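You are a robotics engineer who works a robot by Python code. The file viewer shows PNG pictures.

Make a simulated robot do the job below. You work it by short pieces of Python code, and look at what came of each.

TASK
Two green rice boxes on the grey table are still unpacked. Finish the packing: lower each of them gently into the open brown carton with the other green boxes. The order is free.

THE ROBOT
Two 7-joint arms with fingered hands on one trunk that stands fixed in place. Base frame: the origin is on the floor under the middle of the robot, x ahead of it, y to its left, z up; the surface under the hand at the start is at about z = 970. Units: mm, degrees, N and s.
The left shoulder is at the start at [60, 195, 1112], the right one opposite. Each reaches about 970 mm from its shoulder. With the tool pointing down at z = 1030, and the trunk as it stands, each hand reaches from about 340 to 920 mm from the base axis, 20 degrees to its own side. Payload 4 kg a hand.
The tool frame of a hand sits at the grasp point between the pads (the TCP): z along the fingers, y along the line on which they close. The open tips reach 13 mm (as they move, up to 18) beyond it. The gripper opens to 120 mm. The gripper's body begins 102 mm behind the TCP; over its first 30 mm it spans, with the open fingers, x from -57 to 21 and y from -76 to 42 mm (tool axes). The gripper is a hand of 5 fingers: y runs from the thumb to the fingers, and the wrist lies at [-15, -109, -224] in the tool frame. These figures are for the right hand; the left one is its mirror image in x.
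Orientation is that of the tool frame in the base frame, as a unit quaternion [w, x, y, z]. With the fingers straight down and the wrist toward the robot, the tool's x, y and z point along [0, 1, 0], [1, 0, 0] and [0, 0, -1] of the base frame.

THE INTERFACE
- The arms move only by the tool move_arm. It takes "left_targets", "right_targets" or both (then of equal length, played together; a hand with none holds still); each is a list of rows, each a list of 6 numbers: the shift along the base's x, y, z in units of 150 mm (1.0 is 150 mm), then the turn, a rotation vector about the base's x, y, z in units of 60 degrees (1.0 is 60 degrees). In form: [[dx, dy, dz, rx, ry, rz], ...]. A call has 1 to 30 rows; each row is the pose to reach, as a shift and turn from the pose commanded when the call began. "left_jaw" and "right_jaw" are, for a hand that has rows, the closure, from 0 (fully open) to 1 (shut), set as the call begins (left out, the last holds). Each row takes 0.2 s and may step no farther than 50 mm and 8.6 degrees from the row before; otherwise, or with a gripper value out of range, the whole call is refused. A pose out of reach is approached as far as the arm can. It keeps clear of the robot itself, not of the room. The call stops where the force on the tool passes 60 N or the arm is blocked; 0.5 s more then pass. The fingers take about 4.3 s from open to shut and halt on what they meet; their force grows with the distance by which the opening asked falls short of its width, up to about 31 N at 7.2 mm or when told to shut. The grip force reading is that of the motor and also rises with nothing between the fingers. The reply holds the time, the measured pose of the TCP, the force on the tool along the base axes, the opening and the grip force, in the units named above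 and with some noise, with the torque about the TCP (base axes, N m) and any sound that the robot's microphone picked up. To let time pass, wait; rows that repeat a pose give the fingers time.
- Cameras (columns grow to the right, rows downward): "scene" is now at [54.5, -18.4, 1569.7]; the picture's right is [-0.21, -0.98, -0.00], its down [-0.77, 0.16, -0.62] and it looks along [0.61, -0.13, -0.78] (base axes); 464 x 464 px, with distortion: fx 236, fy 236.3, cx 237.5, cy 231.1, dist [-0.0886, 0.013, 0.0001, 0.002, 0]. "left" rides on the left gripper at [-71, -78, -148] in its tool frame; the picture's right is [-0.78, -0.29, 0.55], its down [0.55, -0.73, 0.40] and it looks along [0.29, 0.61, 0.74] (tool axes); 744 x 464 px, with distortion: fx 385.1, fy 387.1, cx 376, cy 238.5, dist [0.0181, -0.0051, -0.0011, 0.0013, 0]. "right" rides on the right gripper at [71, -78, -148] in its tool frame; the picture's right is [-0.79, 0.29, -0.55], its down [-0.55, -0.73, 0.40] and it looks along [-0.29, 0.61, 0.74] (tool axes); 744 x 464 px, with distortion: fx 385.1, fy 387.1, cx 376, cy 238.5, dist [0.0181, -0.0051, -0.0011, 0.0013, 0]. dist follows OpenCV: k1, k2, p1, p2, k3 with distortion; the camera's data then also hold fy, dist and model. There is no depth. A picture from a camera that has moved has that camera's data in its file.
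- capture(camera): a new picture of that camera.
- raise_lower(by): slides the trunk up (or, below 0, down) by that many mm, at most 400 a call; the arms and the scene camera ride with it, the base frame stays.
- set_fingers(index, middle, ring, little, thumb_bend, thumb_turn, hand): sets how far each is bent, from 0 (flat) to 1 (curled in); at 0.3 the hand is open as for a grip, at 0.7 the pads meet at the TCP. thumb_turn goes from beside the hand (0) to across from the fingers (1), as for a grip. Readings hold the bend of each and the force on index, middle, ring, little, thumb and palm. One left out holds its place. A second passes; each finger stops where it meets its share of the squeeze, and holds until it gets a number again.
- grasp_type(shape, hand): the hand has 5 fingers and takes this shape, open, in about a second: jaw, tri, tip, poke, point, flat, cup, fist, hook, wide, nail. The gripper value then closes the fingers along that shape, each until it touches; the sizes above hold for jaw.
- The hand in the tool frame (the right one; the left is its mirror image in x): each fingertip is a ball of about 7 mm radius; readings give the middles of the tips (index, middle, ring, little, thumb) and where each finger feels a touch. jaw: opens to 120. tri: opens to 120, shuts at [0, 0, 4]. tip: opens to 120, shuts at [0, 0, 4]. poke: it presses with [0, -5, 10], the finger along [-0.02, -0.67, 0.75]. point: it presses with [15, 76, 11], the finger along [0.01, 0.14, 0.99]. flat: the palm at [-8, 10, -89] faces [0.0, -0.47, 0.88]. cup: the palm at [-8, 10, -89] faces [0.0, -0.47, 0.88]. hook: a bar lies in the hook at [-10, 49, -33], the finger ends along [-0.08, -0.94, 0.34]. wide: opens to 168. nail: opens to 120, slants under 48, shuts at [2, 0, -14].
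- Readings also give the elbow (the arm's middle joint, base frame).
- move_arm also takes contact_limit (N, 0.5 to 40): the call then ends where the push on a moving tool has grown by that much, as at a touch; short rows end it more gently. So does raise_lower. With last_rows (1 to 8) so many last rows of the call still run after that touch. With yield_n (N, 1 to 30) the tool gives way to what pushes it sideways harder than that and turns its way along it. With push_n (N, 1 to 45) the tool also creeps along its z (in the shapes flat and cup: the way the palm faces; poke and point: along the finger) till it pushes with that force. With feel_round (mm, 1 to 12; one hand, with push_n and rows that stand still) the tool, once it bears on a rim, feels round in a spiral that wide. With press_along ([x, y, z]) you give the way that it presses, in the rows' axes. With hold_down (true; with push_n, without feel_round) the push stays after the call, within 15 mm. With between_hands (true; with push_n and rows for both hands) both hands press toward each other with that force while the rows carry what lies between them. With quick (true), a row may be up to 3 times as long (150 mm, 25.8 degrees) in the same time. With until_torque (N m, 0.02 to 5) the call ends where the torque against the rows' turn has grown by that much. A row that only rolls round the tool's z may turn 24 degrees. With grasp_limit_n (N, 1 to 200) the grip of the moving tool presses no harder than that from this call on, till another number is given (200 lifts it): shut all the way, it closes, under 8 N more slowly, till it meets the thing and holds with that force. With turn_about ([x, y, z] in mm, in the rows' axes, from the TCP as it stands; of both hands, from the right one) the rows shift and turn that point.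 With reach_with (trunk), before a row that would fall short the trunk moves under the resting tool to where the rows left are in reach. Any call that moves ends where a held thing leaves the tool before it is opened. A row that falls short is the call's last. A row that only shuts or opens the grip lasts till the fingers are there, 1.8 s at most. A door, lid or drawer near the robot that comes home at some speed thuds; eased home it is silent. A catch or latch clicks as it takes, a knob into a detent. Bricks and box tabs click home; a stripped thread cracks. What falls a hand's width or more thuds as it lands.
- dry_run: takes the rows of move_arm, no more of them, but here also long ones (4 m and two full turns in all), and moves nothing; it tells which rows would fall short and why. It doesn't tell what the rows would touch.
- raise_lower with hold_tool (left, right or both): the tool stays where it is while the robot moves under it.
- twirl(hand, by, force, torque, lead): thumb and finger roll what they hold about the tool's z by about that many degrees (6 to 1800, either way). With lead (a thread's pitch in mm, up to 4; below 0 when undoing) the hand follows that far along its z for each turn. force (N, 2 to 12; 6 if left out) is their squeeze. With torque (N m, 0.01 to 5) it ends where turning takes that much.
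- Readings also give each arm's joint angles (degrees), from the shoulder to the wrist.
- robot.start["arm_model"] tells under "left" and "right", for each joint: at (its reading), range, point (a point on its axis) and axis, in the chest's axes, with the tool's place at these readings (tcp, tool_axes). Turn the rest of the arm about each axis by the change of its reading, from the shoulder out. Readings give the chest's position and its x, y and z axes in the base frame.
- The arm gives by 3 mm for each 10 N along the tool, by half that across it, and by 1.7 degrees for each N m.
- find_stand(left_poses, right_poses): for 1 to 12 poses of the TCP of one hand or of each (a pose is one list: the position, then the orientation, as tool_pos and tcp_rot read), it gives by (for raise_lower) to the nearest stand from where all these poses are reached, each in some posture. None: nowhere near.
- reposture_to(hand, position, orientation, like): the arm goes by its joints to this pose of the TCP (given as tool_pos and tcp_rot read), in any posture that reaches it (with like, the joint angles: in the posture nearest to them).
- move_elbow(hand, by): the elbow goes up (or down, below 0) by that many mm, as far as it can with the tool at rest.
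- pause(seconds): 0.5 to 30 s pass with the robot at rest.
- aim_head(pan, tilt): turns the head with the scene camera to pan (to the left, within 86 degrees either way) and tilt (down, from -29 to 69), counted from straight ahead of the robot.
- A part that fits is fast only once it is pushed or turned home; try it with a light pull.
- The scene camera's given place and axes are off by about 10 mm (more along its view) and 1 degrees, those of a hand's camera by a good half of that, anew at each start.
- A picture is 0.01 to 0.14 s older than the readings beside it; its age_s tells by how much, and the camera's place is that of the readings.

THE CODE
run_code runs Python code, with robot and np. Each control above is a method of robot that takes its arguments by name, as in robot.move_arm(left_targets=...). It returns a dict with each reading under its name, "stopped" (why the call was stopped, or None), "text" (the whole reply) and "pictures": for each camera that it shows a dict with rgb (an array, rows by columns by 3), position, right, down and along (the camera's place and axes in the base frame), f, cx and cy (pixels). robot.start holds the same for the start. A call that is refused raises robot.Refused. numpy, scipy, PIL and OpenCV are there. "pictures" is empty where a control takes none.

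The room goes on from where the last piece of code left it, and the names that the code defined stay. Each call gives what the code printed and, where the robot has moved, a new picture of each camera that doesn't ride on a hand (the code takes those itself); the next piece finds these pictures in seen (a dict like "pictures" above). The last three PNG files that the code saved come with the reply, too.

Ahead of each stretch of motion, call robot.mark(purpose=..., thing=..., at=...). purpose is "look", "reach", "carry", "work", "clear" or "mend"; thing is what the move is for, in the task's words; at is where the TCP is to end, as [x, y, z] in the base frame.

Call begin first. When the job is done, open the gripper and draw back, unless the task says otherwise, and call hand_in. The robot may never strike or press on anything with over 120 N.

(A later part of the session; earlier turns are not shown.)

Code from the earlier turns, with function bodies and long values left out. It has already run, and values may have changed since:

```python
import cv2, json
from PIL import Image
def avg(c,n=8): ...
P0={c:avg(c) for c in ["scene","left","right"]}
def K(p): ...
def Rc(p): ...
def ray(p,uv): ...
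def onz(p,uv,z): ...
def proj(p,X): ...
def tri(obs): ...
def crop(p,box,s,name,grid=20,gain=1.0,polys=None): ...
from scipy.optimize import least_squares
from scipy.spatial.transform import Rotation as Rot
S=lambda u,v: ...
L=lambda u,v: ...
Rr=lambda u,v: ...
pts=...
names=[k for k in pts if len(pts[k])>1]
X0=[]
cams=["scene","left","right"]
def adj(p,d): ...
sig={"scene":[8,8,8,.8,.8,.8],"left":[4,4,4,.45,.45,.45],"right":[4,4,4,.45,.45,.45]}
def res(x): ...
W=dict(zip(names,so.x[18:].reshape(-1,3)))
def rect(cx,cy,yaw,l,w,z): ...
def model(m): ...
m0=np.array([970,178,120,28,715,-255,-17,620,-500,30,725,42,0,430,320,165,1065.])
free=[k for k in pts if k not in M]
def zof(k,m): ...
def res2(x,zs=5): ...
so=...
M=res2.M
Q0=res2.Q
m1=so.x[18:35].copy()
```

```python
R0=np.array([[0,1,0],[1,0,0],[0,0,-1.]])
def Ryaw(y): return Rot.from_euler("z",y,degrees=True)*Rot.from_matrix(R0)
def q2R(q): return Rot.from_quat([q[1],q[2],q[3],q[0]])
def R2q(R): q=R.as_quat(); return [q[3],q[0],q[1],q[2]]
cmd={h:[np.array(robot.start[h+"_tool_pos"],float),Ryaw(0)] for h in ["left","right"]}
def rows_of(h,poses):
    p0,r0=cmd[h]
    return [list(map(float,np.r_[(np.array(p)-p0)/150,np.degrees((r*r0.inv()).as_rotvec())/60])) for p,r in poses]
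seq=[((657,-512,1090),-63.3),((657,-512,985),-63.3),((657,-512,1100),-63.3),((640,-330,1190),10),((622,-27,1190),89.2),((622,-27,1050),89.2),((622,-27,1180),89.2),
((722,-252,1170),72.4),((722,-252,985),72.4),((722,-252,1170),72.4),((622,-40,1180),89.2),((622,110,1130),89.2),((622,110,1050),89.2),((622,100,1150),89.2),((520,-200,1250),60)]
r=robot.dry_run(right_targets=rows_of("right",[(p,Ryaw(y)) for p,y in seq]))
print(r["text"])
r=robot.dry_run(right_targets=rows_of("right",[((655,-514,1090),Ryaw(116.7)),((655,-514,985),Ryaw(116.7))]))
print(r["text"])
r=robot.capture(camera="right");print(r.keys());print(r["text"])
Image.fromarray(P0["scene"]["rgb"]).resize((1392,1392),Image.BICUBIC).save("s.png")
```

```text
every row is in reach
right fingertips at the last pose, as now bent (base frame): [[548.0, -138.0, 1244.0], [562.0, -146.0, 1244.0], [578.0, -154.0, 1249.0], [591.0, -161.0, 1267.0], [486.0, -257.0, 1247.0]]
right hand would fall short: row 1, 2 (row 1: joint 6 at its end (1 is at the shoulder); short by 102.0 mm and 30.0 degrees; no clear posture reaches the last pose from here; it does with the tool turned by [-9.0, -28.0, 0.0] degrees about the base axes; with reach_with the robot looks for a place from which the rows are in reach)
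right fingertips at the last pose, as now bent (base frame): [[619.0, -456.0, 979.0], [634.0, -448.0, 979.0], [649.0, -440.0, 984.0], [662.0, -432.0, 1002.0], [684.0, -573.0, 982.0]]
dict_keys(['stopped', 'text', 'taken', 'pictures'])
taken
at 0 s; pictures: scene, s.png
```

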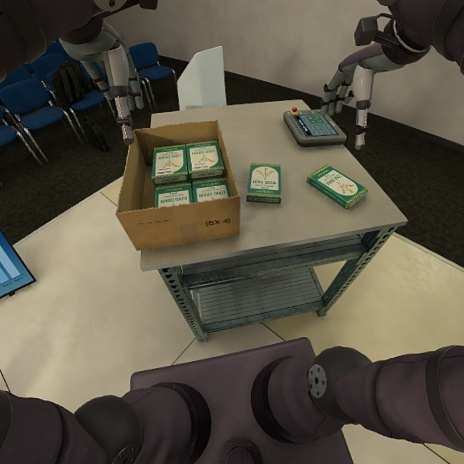

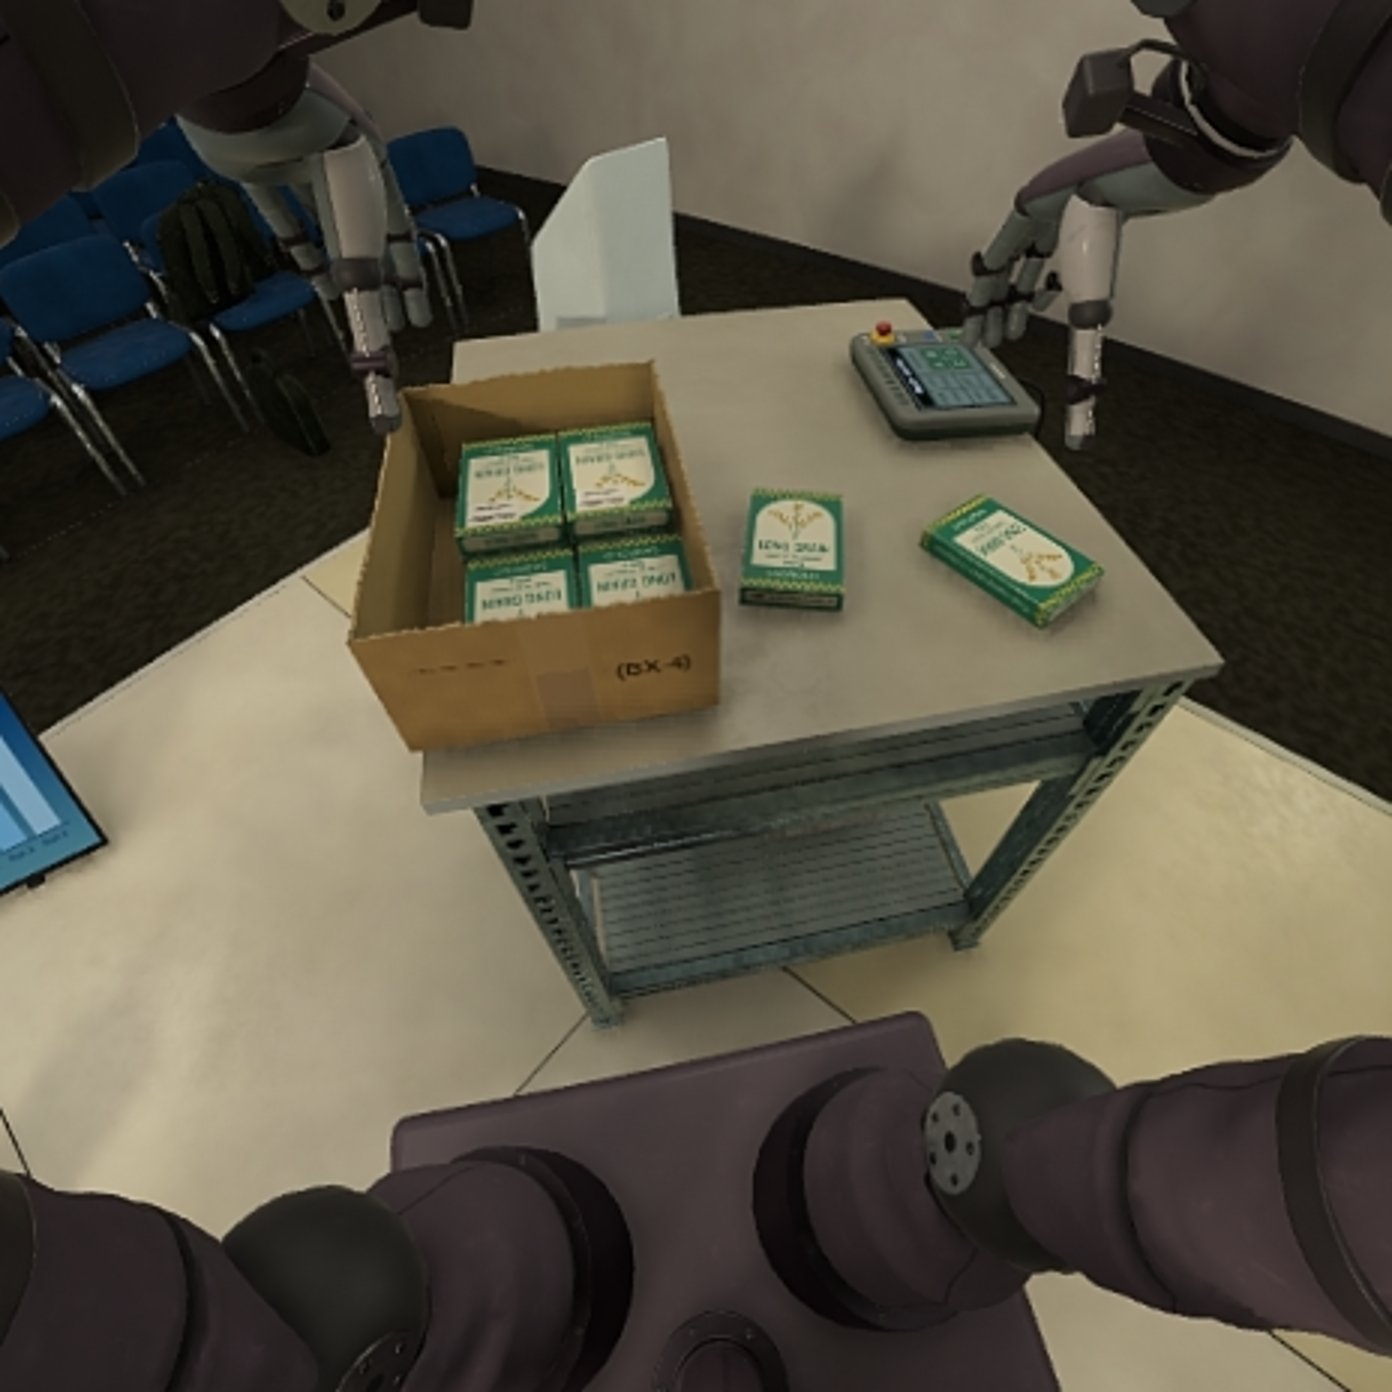

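```python
from scipy.interpolate import PchipInterpolator
from scipy.ndimage import gaussian_filter1d
cur=np.r_[cmd["right"][0],0.]   # commanded x,y,z,yaw of right hand
def plan(wps,vmax=42,wmax=7.6,n=None,smooth=25,acc=3,dec=3):
    Wp=np.array([cur]+[np.array(w,float) for w in wps])
    d=np.maximum(np.linalg.norm(np.diff(Wp[:,:3],axis=0),axis=1),np.abs(np.diff(Wp[:,3]))*vmax/wmax)
    s=np.r_[0,np.cumsum(d)];ss=np.linspace(0,s[-1],int(s[-1])+2)
    D=np.stack([np.interp(ss,s,Wp[:,i]) for i in range(4)],1)
    if smooth and len(wps)>1:
        k=len(D)-1;E=np.r_[2*D[0]-D[:0:-1],D,2*D[-1]-D[-2::-1]]
        D=gaussian_filter1d(E,smooth,axis=0)[k:2*k+1]
    c=np.r_[0,np.cumsum(np.maximum(np.linalg.norm(np.diff(D[:,:3],axis=0),axis=1)/vmax,np.abs(np.diff(D[:,3]))/wmax))]
    def prof(n): 
        i=np.arange(n); return np.minimum(1,np.minimum((i+.7)/acc,(n-i-.3)/dec))
    if n is None:
        n=1
        while prof(n).sum()<c[-1]: n+=1
    t=np.cumsum(prof(n));t=t/t[-1]*c[-1]
    out=np.stack([np.interp(t,c,D[:,i]) for i in range(4)],1);out[-1]=Wp[-1]
    return out
def torows(path): return rows_of("right",[(p[:3],Ryaw(p[3])) for p in path])
def show(r):
    print("stopped:",r["stopped"],"t",r["time"])
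    for k in r:
        if k.startswith("right_") or "sound" in k or k=="chest position": print(" ",k,r[k])
def go(path,**kw):
    global cur,last
    r=robot.move_arm(right_targets=torows(path),**kw);last=r
    if r["stopped"]: cur=np.r_[r["right_tool_pos"],path[-1][3]]
    else: cur=np.array(path[-1],float)
    cmd["right"]=[cur[:3].copy(),Ryaw(cur[3])]
    show(r);return r
robot.mark(purpose="reach",thing="green rice box (the right one on the table)",at=[659,-512,985])
r=robot.grasp_type(shape="wide",hand="right");show(r)
path=plan([(659,-512,1085,-63.3)]);print(len(path))
r=go(path)
P1={c:avg(c) for c in ["scene","right"]}
print({k:v for k,v in P1["right"].items() if k!="rgb"})
Bp=[M["B_"+k] for k in ["FL","FR","NR","NL"]];Bb=[M["B_"+k+"b"] for k in ["FL","FR","NR","NL"]]
crop(P1["right"],(0,0,744,464),2,"r.png",grid=40,gain=1.3,polys=[Bp,Bb])
```

```text
stopped: None t 0.9
  right_tool_pos [444.6, -299.5, 1345.6]
  right_tcp_rot [-0.001, 0.707, 0.708, -0.001]
  right_ft_force [-0.1, -0.2, 1.1]
  right_ft_torque [-0.02, -0.03, 0.04]
  right_finger_gap 166.3
  right_grasp_force 0.1
  right_shape wide
  right_bend [0.17, 0.19, 0.18, 0.06, 0.0, 1.0]
  right_finger forces [0.0, 0.0, 0.0, 0.1, 0.1, 0.1]
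  right_fingertips [[5.8, 91.6, -12.5], [-11.1, 89.7, -13.0], [-28.1, 89.8, -14.9], [-46.1, 89.0, -33.8], [0.6, -89.9, -15.2]]
  right_joint angles [15.0, -17.6, 25.4, 96.6, -17.0, 65.7, 7.2]
  right_elbow [-4.8, -281.0, 1447.8]
  chest position [0.4, -0.8, 1115.6]
13
stopped: None t 4.7
  right_tool_pos [659.5, -510.5, 1085.6]
  right_tcp_rot [-0.003, 0.973, 0.231, -0.001]
  right_ft_force [0.2, -0.5, -0.4]
  right_ft_torque [0.0, 0.01, -0.02]
  right_finger_gap 166.6
  right_grasp_force 0.1
  right_shape wide
  right_bend [0.17, 0.19, 0.16, 0.04, 0.0, 1.0]
  right_finger forces [0.0, 0.0, 0.0, 0.0, 0.0, 0.0]
  right_fingertips [[5.8, 91.6, -12.5], [-11.2, 91.0, -11.8], [-27.9, 92.5, -16.5], [-46.0, 91.8, -36.0], [0.2, -90.6, -16.1]]
  right_joint angles [25.8, 26.8, 18.7, 85.7, -70.2, 58.2, 83.9]
  right_elbow [237.7, -366.4, 1367.5]
  chest position [1.2, -1.1, 1116.2]
{'position': array([ 689.2, -408.1, 1233.2]), 'right': array([-0.5669, -0.6153,  0.5478]), 'down': array([-0.8236,  0.4107, -0.3911]), 'along': array([ 0.0156, -0.6729, -0.7396]), 'f': 385.1, 'cx': 376.0, 'cy': 238.5, 'fy': 387.1, 'dist': array([ 0.0181, -0.0051, -0.0011,  0.0013,  0.    ]), 'model': 'radial', 'age_s': 0.045}
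at 5 s; pictures: scene, r.png
```

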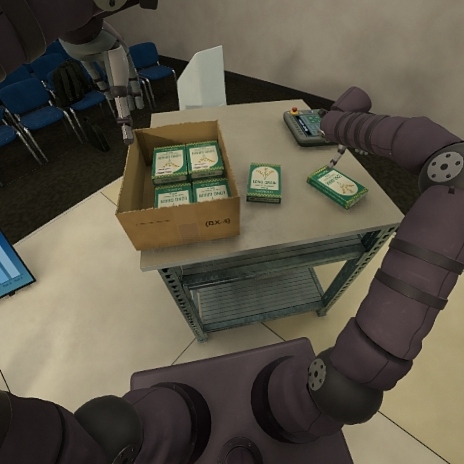

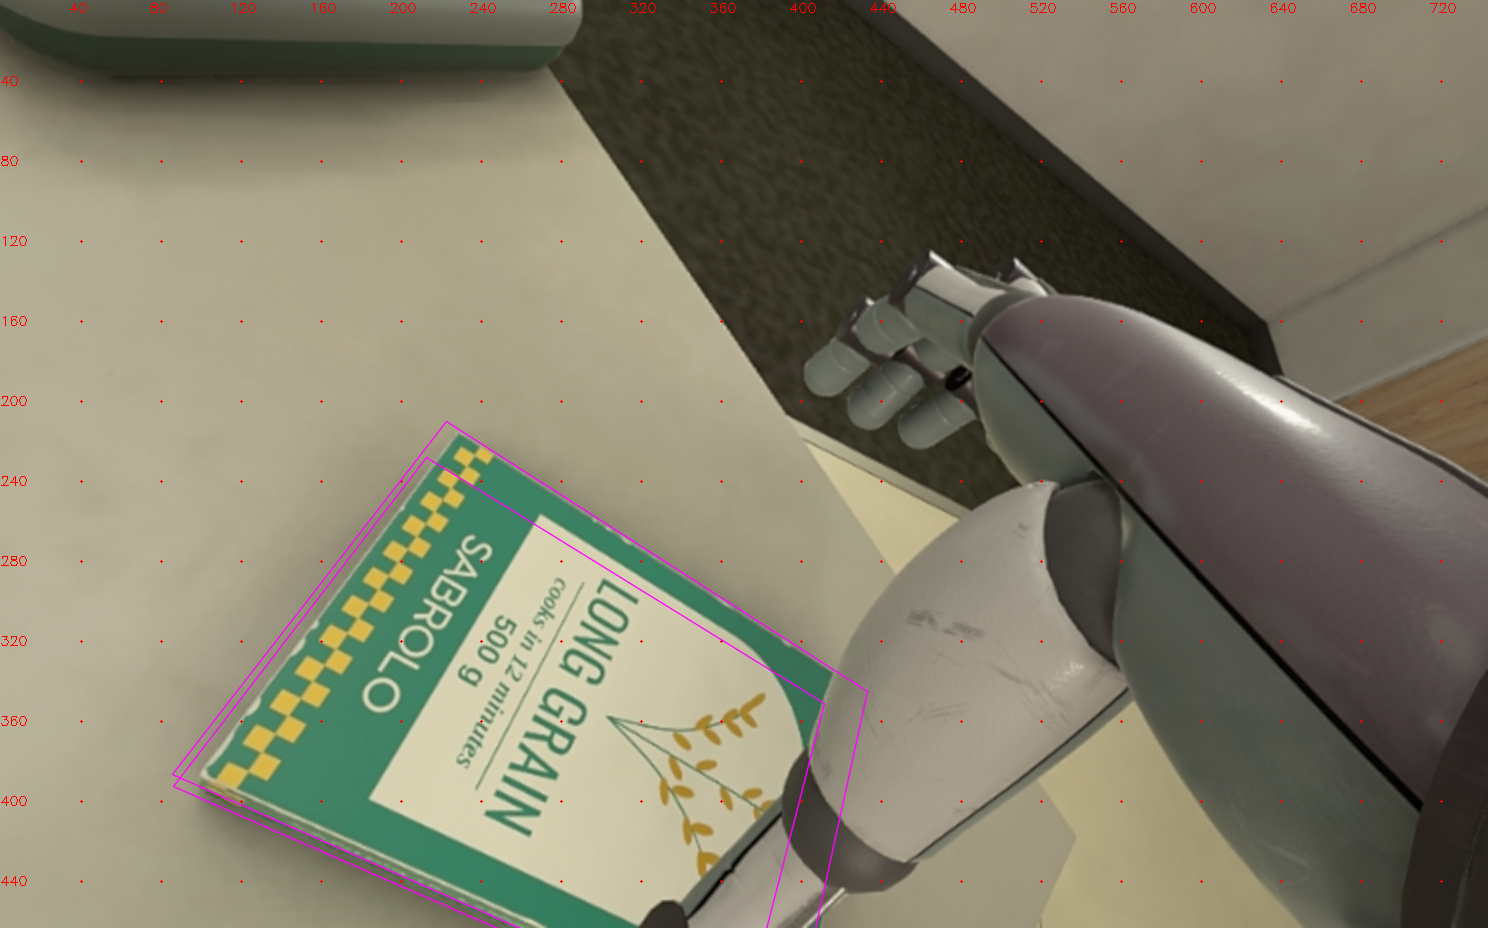

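```python
def adjc(p,d):
    # correction in the camera's own frame
    q=dict(p);C=Rc(p).T
    u,_,vt=np.linalg.svd(C);C=u@vt
    q["position"]=p["position"]+C@d[:3]
    C2=C@Rot.from_rotvec(np.radians(d[3:])).as_matrix()
    q["right"],q["down"],q["along"]=C2.T
    return q
views={"scene":(P0["scene"],0),"left":(P0["left"],1),"right":(P0["right"],2),"r1":(P1["right"],2)}
R1=lambda u,v:("r1",np.array([u/2-.5,v/2-.5]))
pts["B_FR"].append(R1(456,431));pts["B_FL"].append(R1(198,775));pts["B_w1"].append(R1(369,799));pts["B_w2"].append(R1(540,514))
pts["B_st"]=[Rr(1191,982),R1(607,716)]
def tipw(r,i): return np.array(r["right_tool_pos"])+q2R(r["right_tcp_rot"]).apply(r["right_fingertips"][i])
tips=[("right",tipw(robot.start,i),np.array(uv)) for i,uv in enumerate([(385.8,227.2),(407.5,242.5),(432.8,253.2)])]
tips+=[("r1",tipw(last,i),np.array(uv)) for i,uv in enumerate([(412,187.5),(433.5,204),(459,213.5)])]
for v,X,uv in tips: print(proj(views[v][0],X)[0]-uv)
def model2(m):
    M=model(m)
    a,b,c=m[17:20]
    for n,(x,y,yw) in {"A":m[4:7],"B":(m[7],m[8],m[9]+180)}.items():
        cs,sn=np.cos(np.radians(yw)),np.sin(np.radians(yw))
        for k,(u,v) in {"w1":(a,b),"w2":(a,-b),"st":(c,0)}.items():
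            M[n+"_"+k]=np.array([x+cs*u-sn*v,y+sn*u+cs*v,m[0]+m[3]])
    return M
def fit(m0,zs=10):
    global M,Q,mm,cal
    free=[k for k in pts if k not in model2(m0)]
    def res(x):
        Q={v:adjc(p,x[6*i:6*i+6]) for v,(p,i) in views.items()}
        m=x[18:38];M=model2(m)
        for k,xy in zip(free,x[38:].reshape(-1,2)): M[k]=np.r_[xy,zof(k,m)]
        r=[]
        for k in pts:
            for c,uv in pts[k]: r+=list((proj(Q[c],M[k])[0]-uv)/(.6 if c in cams else 1.0))
        for v,X,uv in tips: r+=list((proj(Q[v],X)[0]-uv)/2.5)
        for i,c in enumerate(cams): r+=list(x[6*i:6*i+6]/sig[c])
        r.append((m[0]-970)/zs)
        res.M=M;res.Q=Q
        return np.array(r)
    xy0=[onz(views[pts[k][0][0]][0],pts[k][0][1],zof(k,m0))[:2] for k in free]
    so=least_squares(res,np.r_[np.zeros(18),m0,np.ravel(xy0)],loss="soft_l1",f_scale=2)
    res(so.x);M=res.M;Q=res.Q;mm=so.x[18:38];cal=so.x[:18].reshape(3,6)
    np.set_printoptions(suppress=True,linewidth=160)
    print(cal.round(2),np.std(so.fun));print(mm.round(1));print(np.sqrt(np.diag(np.linalg.inv(so.jac.T@so.jac)))[18:38].round(1))
fit(np.r_[m1,-55,49,-3])
for v,X,uv in tips: print((proj(Q[v],X)[0]-uv).round(1))
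Bp=[M["B_"+k] for k in ["FL","FR","NR","NL"]];Bb=[M["B_"+k+"b"] for k in ["FL","FR","NR","NL"]]
crop(Q["r1"],(0,0,744,464),2,"r.png",grid=40,gain=1.3,polys=[Bp,Bb])
```

```text
[ 7.90961607 -4.79618198]
[ 8.14713291 -2.46999747]
[ 9.56961417 -1.46412104]
[ 12.4713034  -10.42165138]
[11.49174487 -8.41774411]
[12.3477433  -7.01749901]
[[  1.23  -7.96   7.68  -0.25  -0.68  -0.24]
 [ -2.5   -2.7   -2.78   0.27  -0.14   0.13]
 [  2.86  -0.76 -11.07   0.43   0.4    0.43]] 15.3162225768999
[ 975.2  187.7  118.8   28.5  724.5 -254.5  -18.   652.4 -513.9   26.4  730.8   42.8   -1.   435.4  320.4  164.8 1069.3  -57.9  -39.4   -4.2]
[2.2 0.9 0.7 0.8 1.9 1.7 0.3 0.8 1.3 0.3 3.2 2.4 0.2 2.8 1.8 1.2 2.2 0.9 2.4 0.6]
[-0.5  0.1]
[-1.   1.4]
[-0.8  1.6]
[ 2.3 -3.5]
[ 0.6 -2.7]
[ 0.3 -2. ]
at 5 s; pictures: r.png
```

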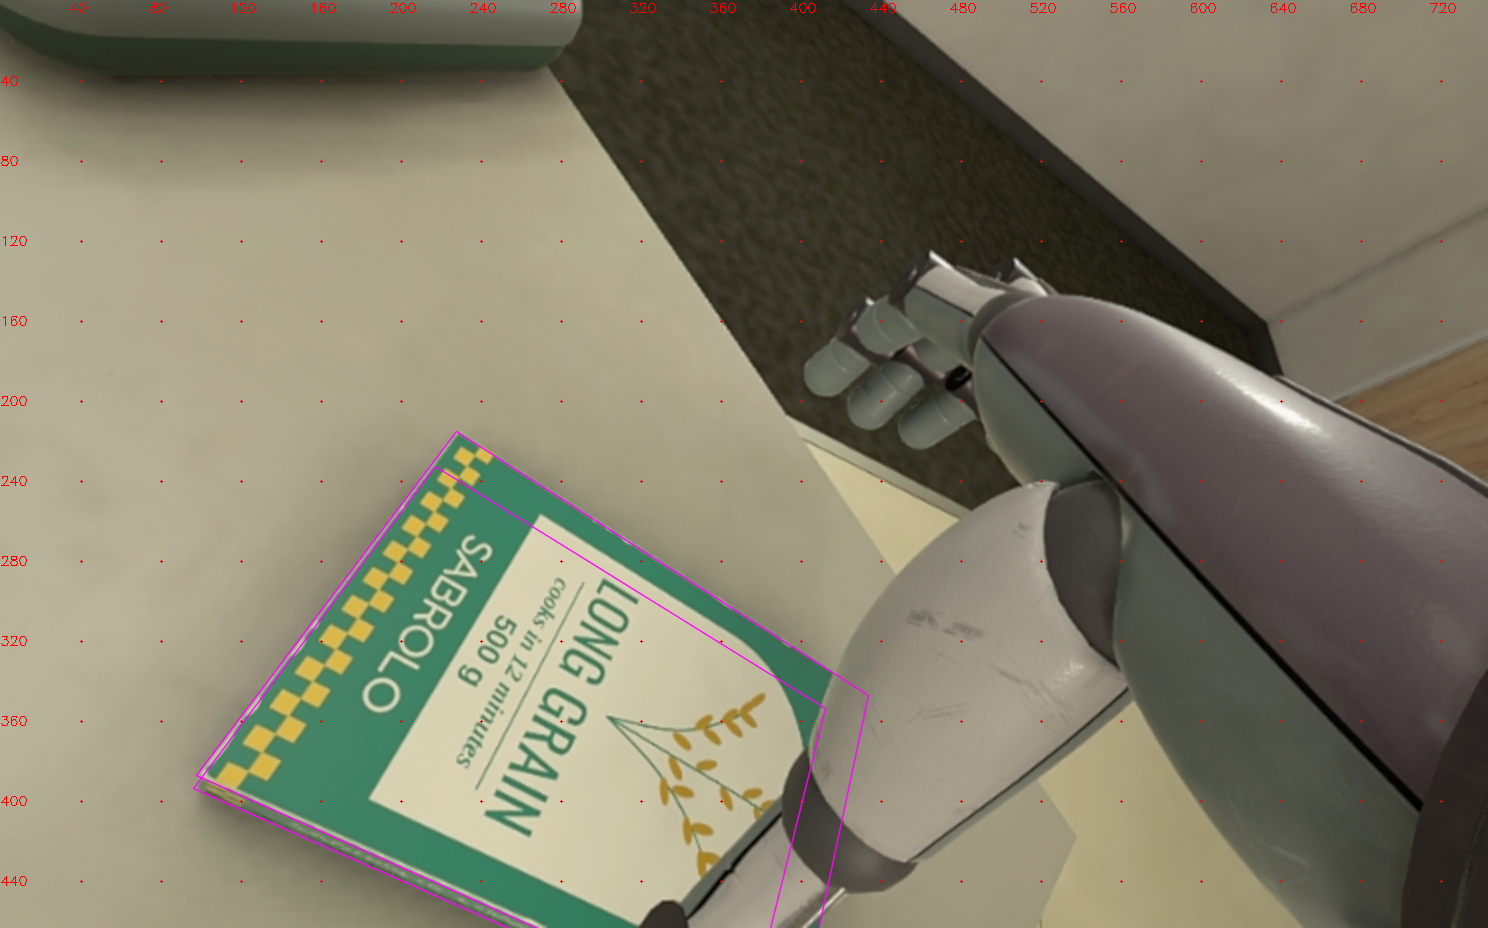

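```python
pts["B_w1"],pts["B_w2"]=pts["B_w2"],pts["B_w1"]
fit(np.r_[m1,-55,49,-3])
for v,X,uv in tips: print((proj(Q[v],X)[0]-uv).round(1))
for k in pts:
    if k[0]=="B": print(k,[(c,(proj(Q[c],M[k])[0]-uv).round(1)) for c,uv in pts[k]])
```

```text
[[ -0.39  -6.66   7.05  -0.25  -0.61  -0.24]
 [ -2.3   -0.93  -1.94   0.34  -0.2    0.15]
 [  2.84  -1.3  -12.14   0.34   0.35   0.38]] 0.784077609839901
[ 973.5  188.3  119.5   28.7  724.7 -254.1  -17.8  652.9 -514.3   26.7  731.2   44.    -1.   436.4  320.8  165.  1068.2  -56.    49.6   -4. ]
[2.  0.9 0.7 0.7 1.8 1.6 0.3 0.7 1.2 0.3 3.1 2.3 0.2 2.7 1.7 1.1 2.1 0.4 0.4 0.6]
[-0.2  0.5]
[-0.8  1.7]
[-0.7  1.9]
[ 2.5 -3. ]
[ 0.7 -2.2]
[ 0.3 -1.5]
B_FL [('scene', array([ 0.4, -0.3])), ('right', array([ 0.3, -0.4])), ('r1', array([ 0.1, -0.3]))]
B_FR [('scene', array([-0.4, -0.3])), ('right', array([-0.1, -0.6])), ('r1', array([-0.1,  0. ]))]
B_NL [('scene', array([ 1.3, -0.8])), ('right', array([-0.4,  0.4]))]
B_NR [('scene', array([-0.2, -0.4]))]
B_FLb [('scene', array([-0.7, -0. ])), ('right', array([0.3, 0.3]))]
B_NLb [('scene', array([-0.1,  0. ])), ('right', array([-0.1, -0.8]))]
B_w1 [('scene', array([0.1, 0.7])), ('right', array([0.5, 0.3])), ('r1', array([-0.5,  0.1]))]
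B_w2 [('scene', array([-0.6,  1.1])), ('right', array([-0.1,  0.6])), ('r1', array([-0.1,  0.2]))]
B_st [('right', array([-0. ,  0.5])), ('r1', array([0.3, 0.1]))]
at 5 s; pictures: none, as the robot has not moved
```

```python
robot.mark(purpose="reach",thing="green rice box (the right one on the table)",at=[656,-513,989])
path=plan([(656.2,-513.2,989,-63.3)],vmax=26);print(len(path))
r=go(path,right_jaw=0.17)
P2={c:avg(c) for c in ["scene","right"]}
Bp=[M["B_"+k] for k in ["FL","FR","NR","NL"]];Bb=[M["B_"+k+"b"] for k in ["FL","FR","NR","NL"]]
crop(adjc(P2["right"],cal[2]),(0,0,744,464),2,"r.png",grid=40,gain=1.3,polys=[Bp,Bb])
crop(P2["scene"],(280,110,420,230),8,"s.png",gain=1.3)
```

```text
7
stopped: None t 6.7
  right_tool_pos [658.3, -514.5, 1001.2]
  right_tcp_rot [0.028, 0.972, 0.231, 0.009]
  right_ft_force [-0.6, -0.8, 18.9]
  right_ft_torque [-1.43, -0.63, -0.04]
  right_finger_gap 141.8
  right_grasp_force 0.0
  right_shape wide
  right_bend [0.24, 0.23, 0.25, 0.24, 0.09, 1.0]
  right_finger forces [6.3, 12.2, 0.0, 0.1, 0.1, 0.1]
  right_fingertips [[6.1, 80.2, -2.6], [-12.1, 83.0, -2.3], [-28.2, 77.4, -5.1], [-43.7, 74.1, -21.0], [-0.4, -76.9, -4.2]]
  right_touch [[8.8, 84.0, 3.5], [-11.8, 85.2, 3.8], None, None, None]
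  right_joint angles [26.8, 30.1, 13.6, 95.2, -84.2, 49.5, 100.2]
  right_elbow [249.5, -374.1, 1350.8]
  chest position [1.8, -0.1, 1116.5]
at 7 s; pictures: scene, r.png, s.png
```

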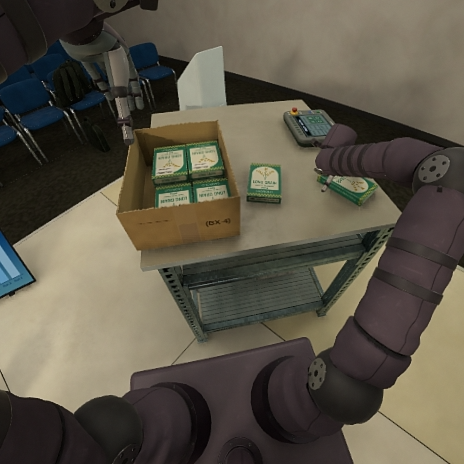

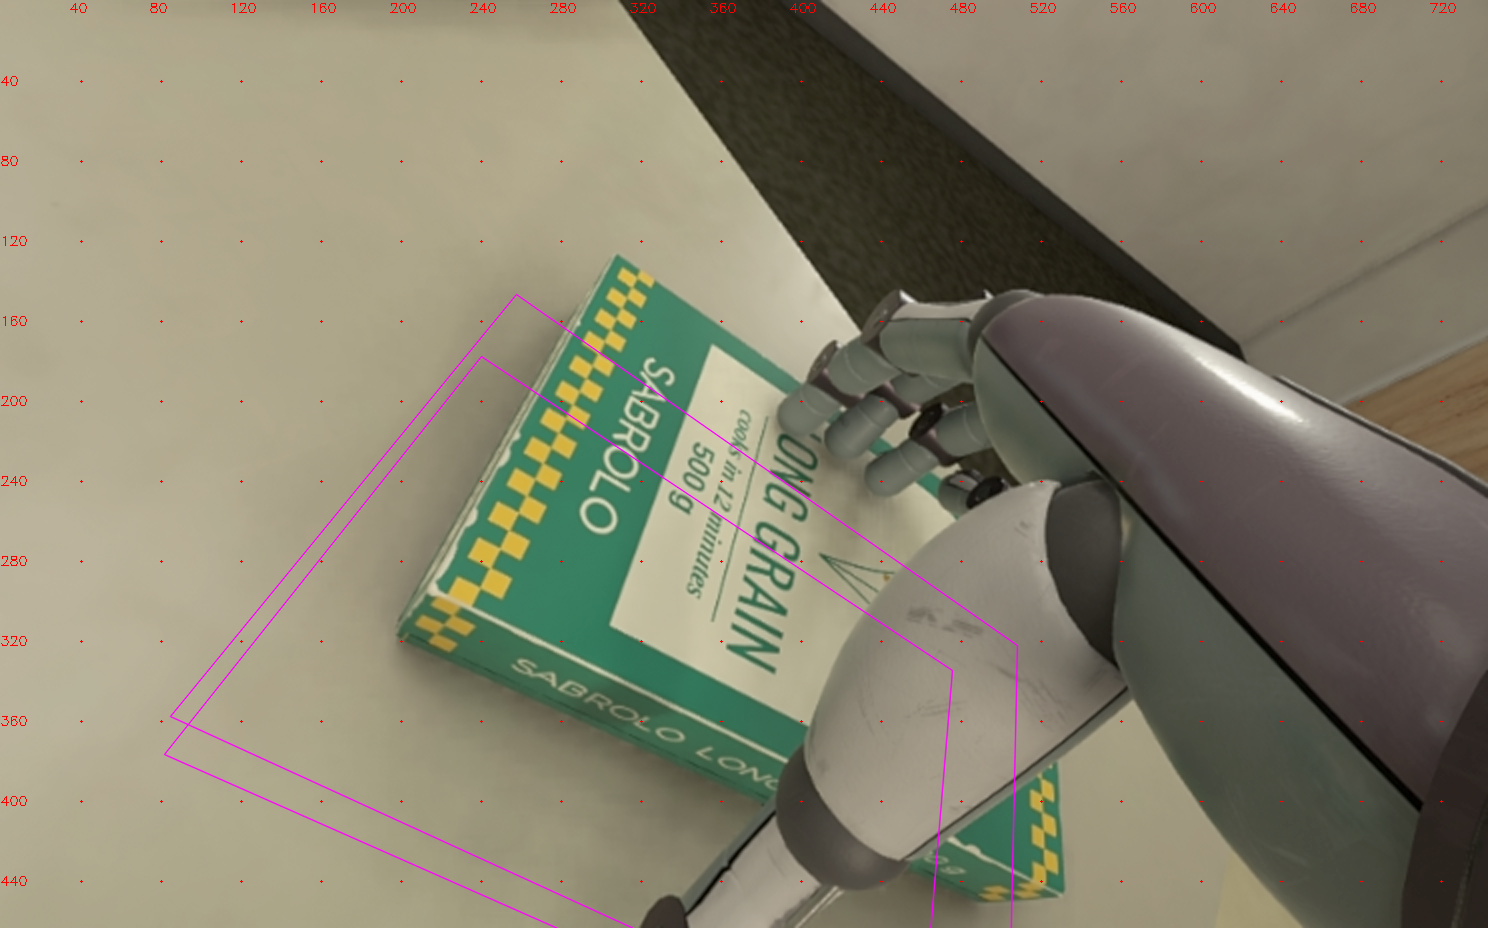

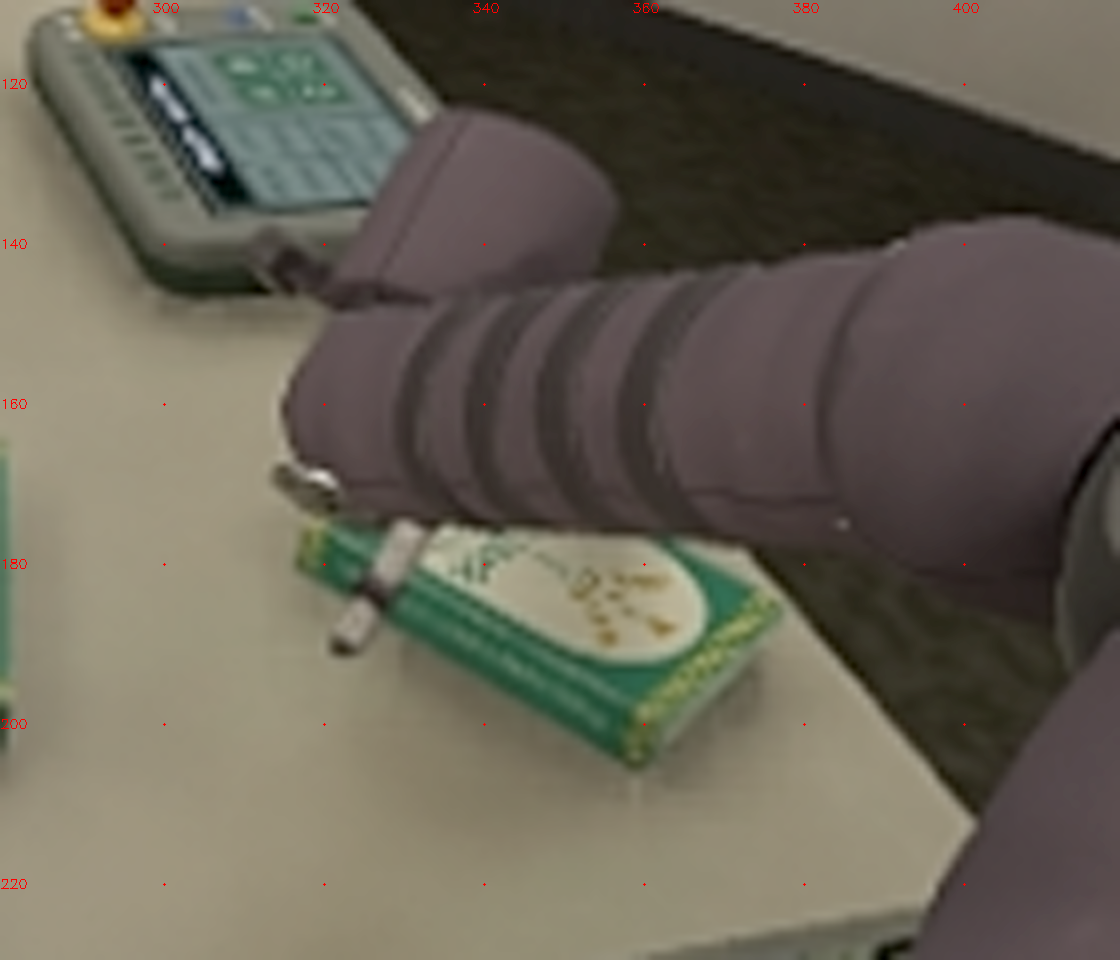

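```python
print(last["text"])
Rt=q2R(last["right_tcp_rot"]);pt=np.array(last["right_tool_pos"])
for t in last["right_touch"][:2]: print(pt+Rt.apply(t))
q=adjc(P2["right"],cal[2]);qs=adjc(P2["scene"],cal[0])
l,w,h=mm[1:4];a,b,c=mm[17:20]
def boxpt(x,loc):
    cs,sn=np.cos(np.radians(x[2])),np.sin(np.radians(x[2]))
    return np.array([x[0]+cs*loc[0]-sn*loc[1],x[1]+sn*loc[0]+cs*loc[1],x[3]+loc[2]])
def fitbox(obs,x0):
    f=lambda x:np.concatenate([proj(p,boxpt(x,loc))[0]-uv for p,loc,uv in obs])
    s=least_squares(f,x0);print(s.x.round(1),s.fun.round(1));return s.x
h2=lambda u,v:np.array([u/2-.5,v/2-.5])
obs=[(q,(l/2,-w/2,0),h2(616,253)),(q,(l/2,w/2,0),h2(432,593)),(q,(-a,-b,0),h2(712,345)),(q,(-a,b,0),h2(610,625)),(q,(-c,0,0),h2(820,554)),(q,(l/2,w/2,-h),h2(396,635)),(q,(-l/2,w/2,0),h2(1065,896))]
xB=fitbox(obs,[660,-550,25,1002])
s8=lambda u,v:np.array([280+u/8-.5,110+v/8-.5])
for loc,uv in [((-l/2,-w/2,0),s8(785,605)),((-l/2,w/2,-h),s8(634,770)),((l/2,w/2,-h),s8(294,569))]: print(proj(qs,boxpt(xB,loc))[0]-uv)
d=np.abs(P2["scene"]["rgb"].astype(int)-P0["scene"]["rgb"]).clip(0,80)*3
Image.fromarray(d.astype(np.uint8)).resize((1160,1160)).save("d.png")
```

```text
time: 6.7
left_tool_pos: [481.7, 82.5, 1380.7]
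left_tcp_rot: [0.0, 0.707, 0.708, -0.001]
left_ft_force: [0.2, 0.2, -1.0]
left_ft_torque: [0.03, -0.01, 0.02]
left_finger_gap: 119.9
left_grasp_force: 0.1
left_shape: jaw
left_bend: [0.3, 0.3, 0.3, 0.3, 0.3, 0.97]
left_finger forces: [0.0, 0.0, 0.1, 0.0, 0.1, 0.1]
left_fingertips: [[-6.8, 67.6, 5.6], [10.9, 67.3, 4.8], [27.8, 68.8, 0.5], [42.8, 69.4, -17.4], [0.9, -67.4, 1.4]]
left_joint angles: [-37.5, 1.9, 9.5, 89.1, -40.3, 77.2, 45.2]
left_elbow: [95.9, 280.4, 1453.1]
right_tool_pos: [658.3, -514.5, 1001.2]
right_tcp_rot: [0.028, 0.972, 0.231, 0.009]
right_ft_force: [-0.6, -0.8, 18.9]
right_ft_torque: [-1.43, -0.63, -0.04]
right_finger_gap: 141.8
right_grasp_force: 0.0
right_shape: wide
right_bend: [0.24, 0.23, 0.25, 0.24, 0.09, 1.0]
right_finger forces: [6.3, 12.2, 0.0, 0.1, 0.1, 0.1]
right_fingertips: [[6.1, 80.2, -2.6], [-12.1, 83.0, -2.3], [-28.2, 77.4, -5.1], [-43.7, 74.1, -21.0], [-0.4, -76.9, -4.2]]
right_touch: [[8.8, 84.0, 3.5], [-11.8, 85.2, 3.8], -, -, -]
right_joint angles: [26.8, 30.1, 13.6, 95.2, -84.2, 49.5, 100.2]
right_elbow: [249.5, -374.1, 1350.8]
right joints allow a turn about the tool's z of: [80.0, -130.0]
trunk travel left (down, up): [-534.0, 56.0]
chest position: [1.8, -0.1, 1116.5]
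chest axes: [[1.0, -0.0001, -0.0004], [0.0001, 1.0, -0.0002], [0.0004, 0.0002, 1.0]]
head pan, tilt: [-12.1, 51.4]
[ 703.98148547 -585.61064013 1002.67266594]
[ 686.13342189 -595.96593888 1002.34953404]
[ 656.8 -562.7   30.5 1001.5] [-0.3  0.2 -0.9 -1.6  0.2  0.6  0.7  1.4  0.7  1.1 -0.3 -0.2  0.1 -1.1]
[0.41280022 0.60886122]
[0.50762426 0.7112431 ]
[0.20733071 0.04934611]
at 7 s; pictures: d.png
```

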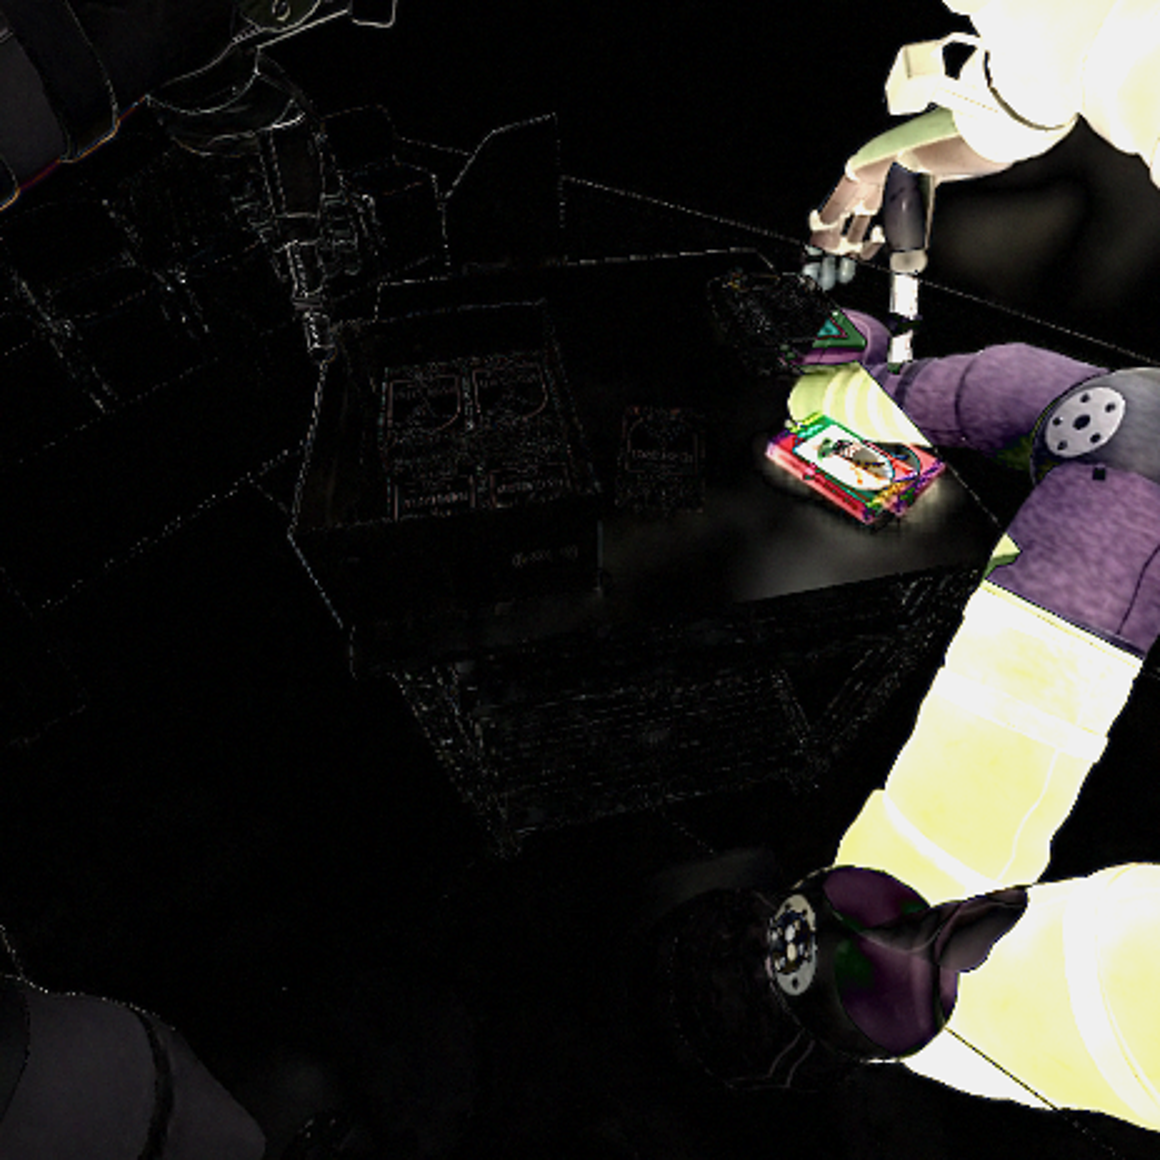

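```python
robot.mark(purpose="mend",thing="green rice box (the right one on the table)",at=[660,-561,1026])
path=plan([(656.2,-513.2,1028,-63.3),(660,-561.3,1026,-59.5)],vmax=20,smooth=8,acc=2,dec=2);print(path.round())
r=go(path)
P3={c:avg(c) for c in ["scene","right"]}
def boxpolys(x): return [[boxpt(x,(sx*l/2,sy*w/2,z)) for sx,sy in [(1,1),(1,-1),(-1,-1),(-1,1)]] for z in (0,-h)]
crop(adjc(P3["right"],cal[2]),(0,0,744,464),2,"r.png",grid=40,gain=1.3,polys=boxpolys(xB))
```

```text
[[ 656. -513.  996.  -63.]
 [ 656. -513. 1011.  -63.]
 [ 657. -520. 1027.  -63.]
 [ 658. -539. 1027.  -61.]
 [ 659. -555. 1026.  -60.]
 [ 660. -561. 1026.  -60.]]
stopped: None t 8.4
  right_tool_pos [658.2, -559.5, 1025.2]
  right_tcp_rot [-0.002, 0.965, 0.263, -0.001]
  right_ft_force [0.4, 0.3, 0.0]
  right_ft_torque [0.04, 0.02, 0.0]
  right_finger_gap 139.9
  right_grasp_force 0.1
  right_shape wide
  right_bend [0.26, 0.26, 0.25, 0.24, 0.37, 0.98]
  right_finger forces [0.0, 0.0, 0.0, 0.1, 0.0, 0.0]
  right_fingertips [[6.3, 75.8, -1.2], [-11.5, 77.6, -0.9], [-28.2, 77.4, -5.1], [-43.7, 74.1, -21.0], [-0.4, -76.9, -4.2]]
  right_joint angles [32.4, 30.8, 18.0, 85.7, -74.2, 48.6, 81.5]
  right_elbow [244.2, -387.5, 1342.1]
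  chest position [1.7, -1.1, 1116.1]
at 8 s; pictures: scene, r.png
```

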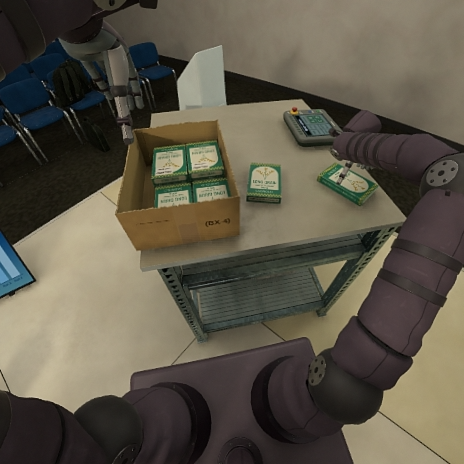

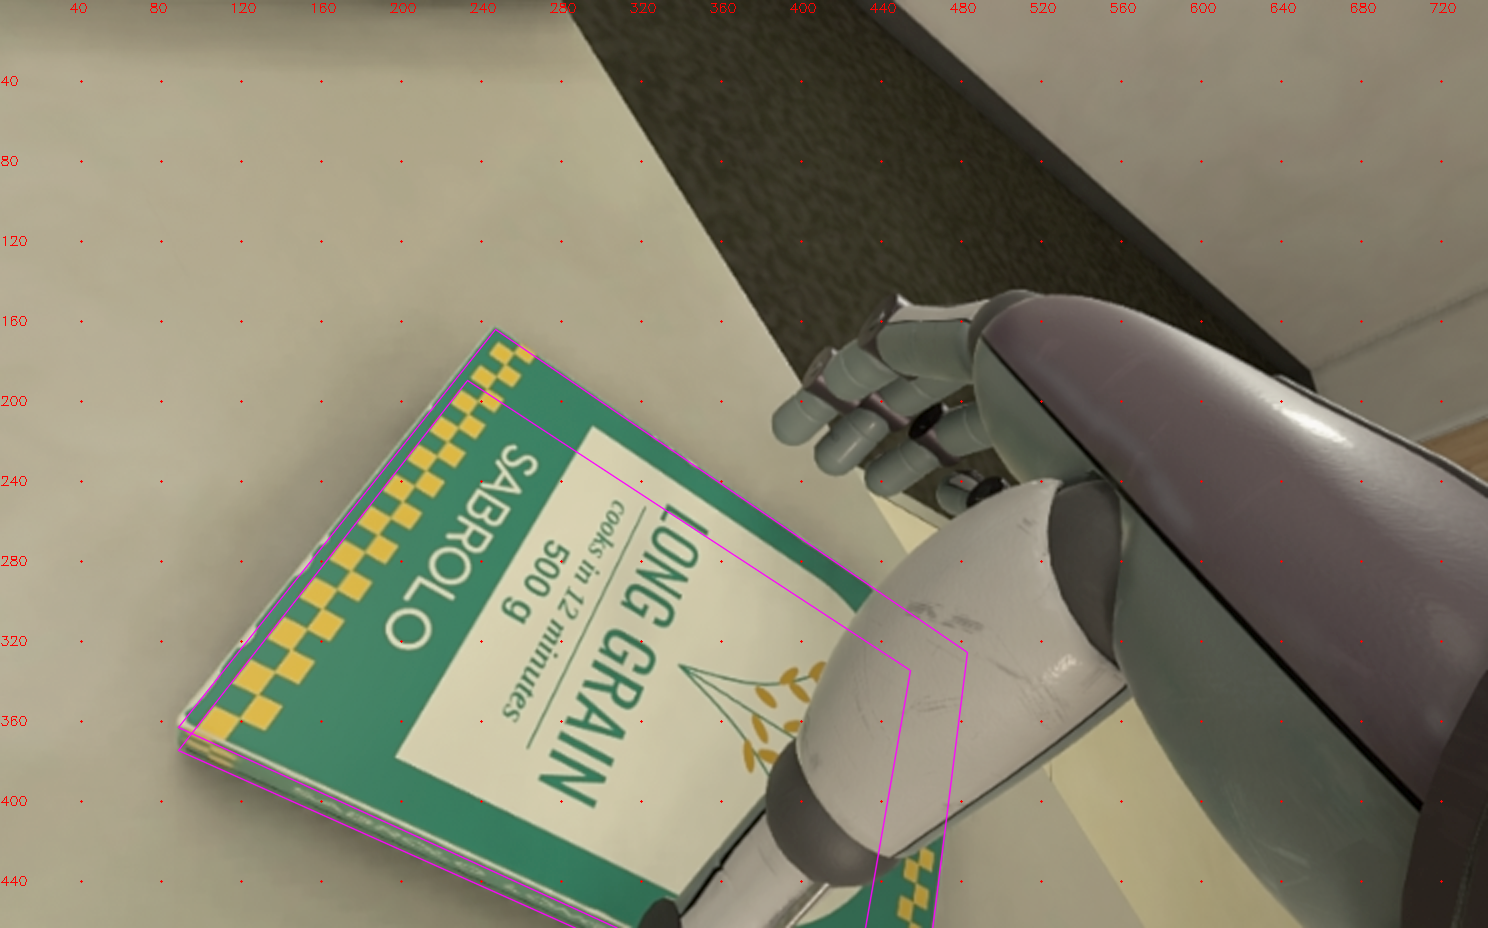

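```python
robot.mark(purpose="reach",thing="green rice box (the right one on the table)",at=[661,-562,990])
path=plan([(661.2,-562,990,-59.5)],vmax=12,acc=1,dec=1);print(len(path))
r=go(path,contact_limit=6)
if not r["stopped"] and max(r["right_finger forces"])<0.5:
    r=go([cur],right_jaw=0.37)
    print(r["text"].split("right_tool_pos")[0][:0])
P4={c:avg(c) for c in ["scene","right"]}
crop(adjc(P4["right"],cal[2]),(0,0,744,464),2,"r.png",grid=40,gain=1.3,polys=boxpolys(xB))
crop(P4["scene"],(280,110,420,230),8,"s.png",gain=1.3)
```

```text
4
stopped: None t 10.3
  right_tool_pos [660.1, -560.4, 989.4]
  right_tcp_rot [-0.002, 0.965, 0.264, -0.001]
  right_ft_force [0.5, 0.5, -0.9]
  right_ft_torque [-0.03, 0.02, -0.03]
  right_finger_gap 139.9
  right_grasp_force 0.0
  right_shape wide
  right_bend [0.26, 0.26, 0.25, 0.24, 0.37, 0.98]
  right_finger forces [0.1, 0.0, 0.1, 0.0, 0.1, 0.0]
  right_fingertips [[6.3, 75.8, -1.2], [-11.5, 77.6, -0.9], [-28.2, 77.4, -5.1], [-43.7, 74.1, -21.0], [-0.4, -76.9, -4.2]]
  right_joint angles [32.4, 33.1, 15.6, 87.3, -77.6, 45.3, 85.8]
  right_elbow [253.4, -392.3, 1330.7]
  chest position [1.8, -1.1, 1116.1]
stopped: None t 11.7
  right_tool_pos [660.5, -561.1, 990.2]
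  right_tcp_rot [-0.003, 0.965, 0.264, 0.0]
  right_ft_force [-1.5, 2.3, 2.4]
  right_mean force [-1.27, 1.1, 1.79]
  right_ft_torque [-0.05, -0.02, 0.05]
  right_finger_gap 124.2
  right_grasp_force 12.1
  right_shape wide
  right_bend [0.3, 0.3, 0.3, 0.32, 0.35, 0.97]
  right_finger forces [3.9, 1.7, 1.4, 0.1, 9.4, 0.1]
  right_fingertips [[5.8, 68.7, 2.9], [-10.8, 67.8, 3.0], [-27.6, 67.8, -0.1], [-42.9, 66.7, -17.4], [-0.2, -68.0, 0.8]]
  right_touch [[5.6, 63.1, 2.9], [-11.6, 64.1, 3.5], [-27.8, 62.7, -0.2], None, [1.2, -58.6, -10.9]]
  right_joint angles [32.4, 33.1, 15.8, 87.1, -77.4, 45.4, 85.5]
  right_elbow [252.8, -394.6, 1334.2]
  chest position [1.4, -0.7, 1116.1]
at 12 s; pictures: scene, r.png, s.png
```

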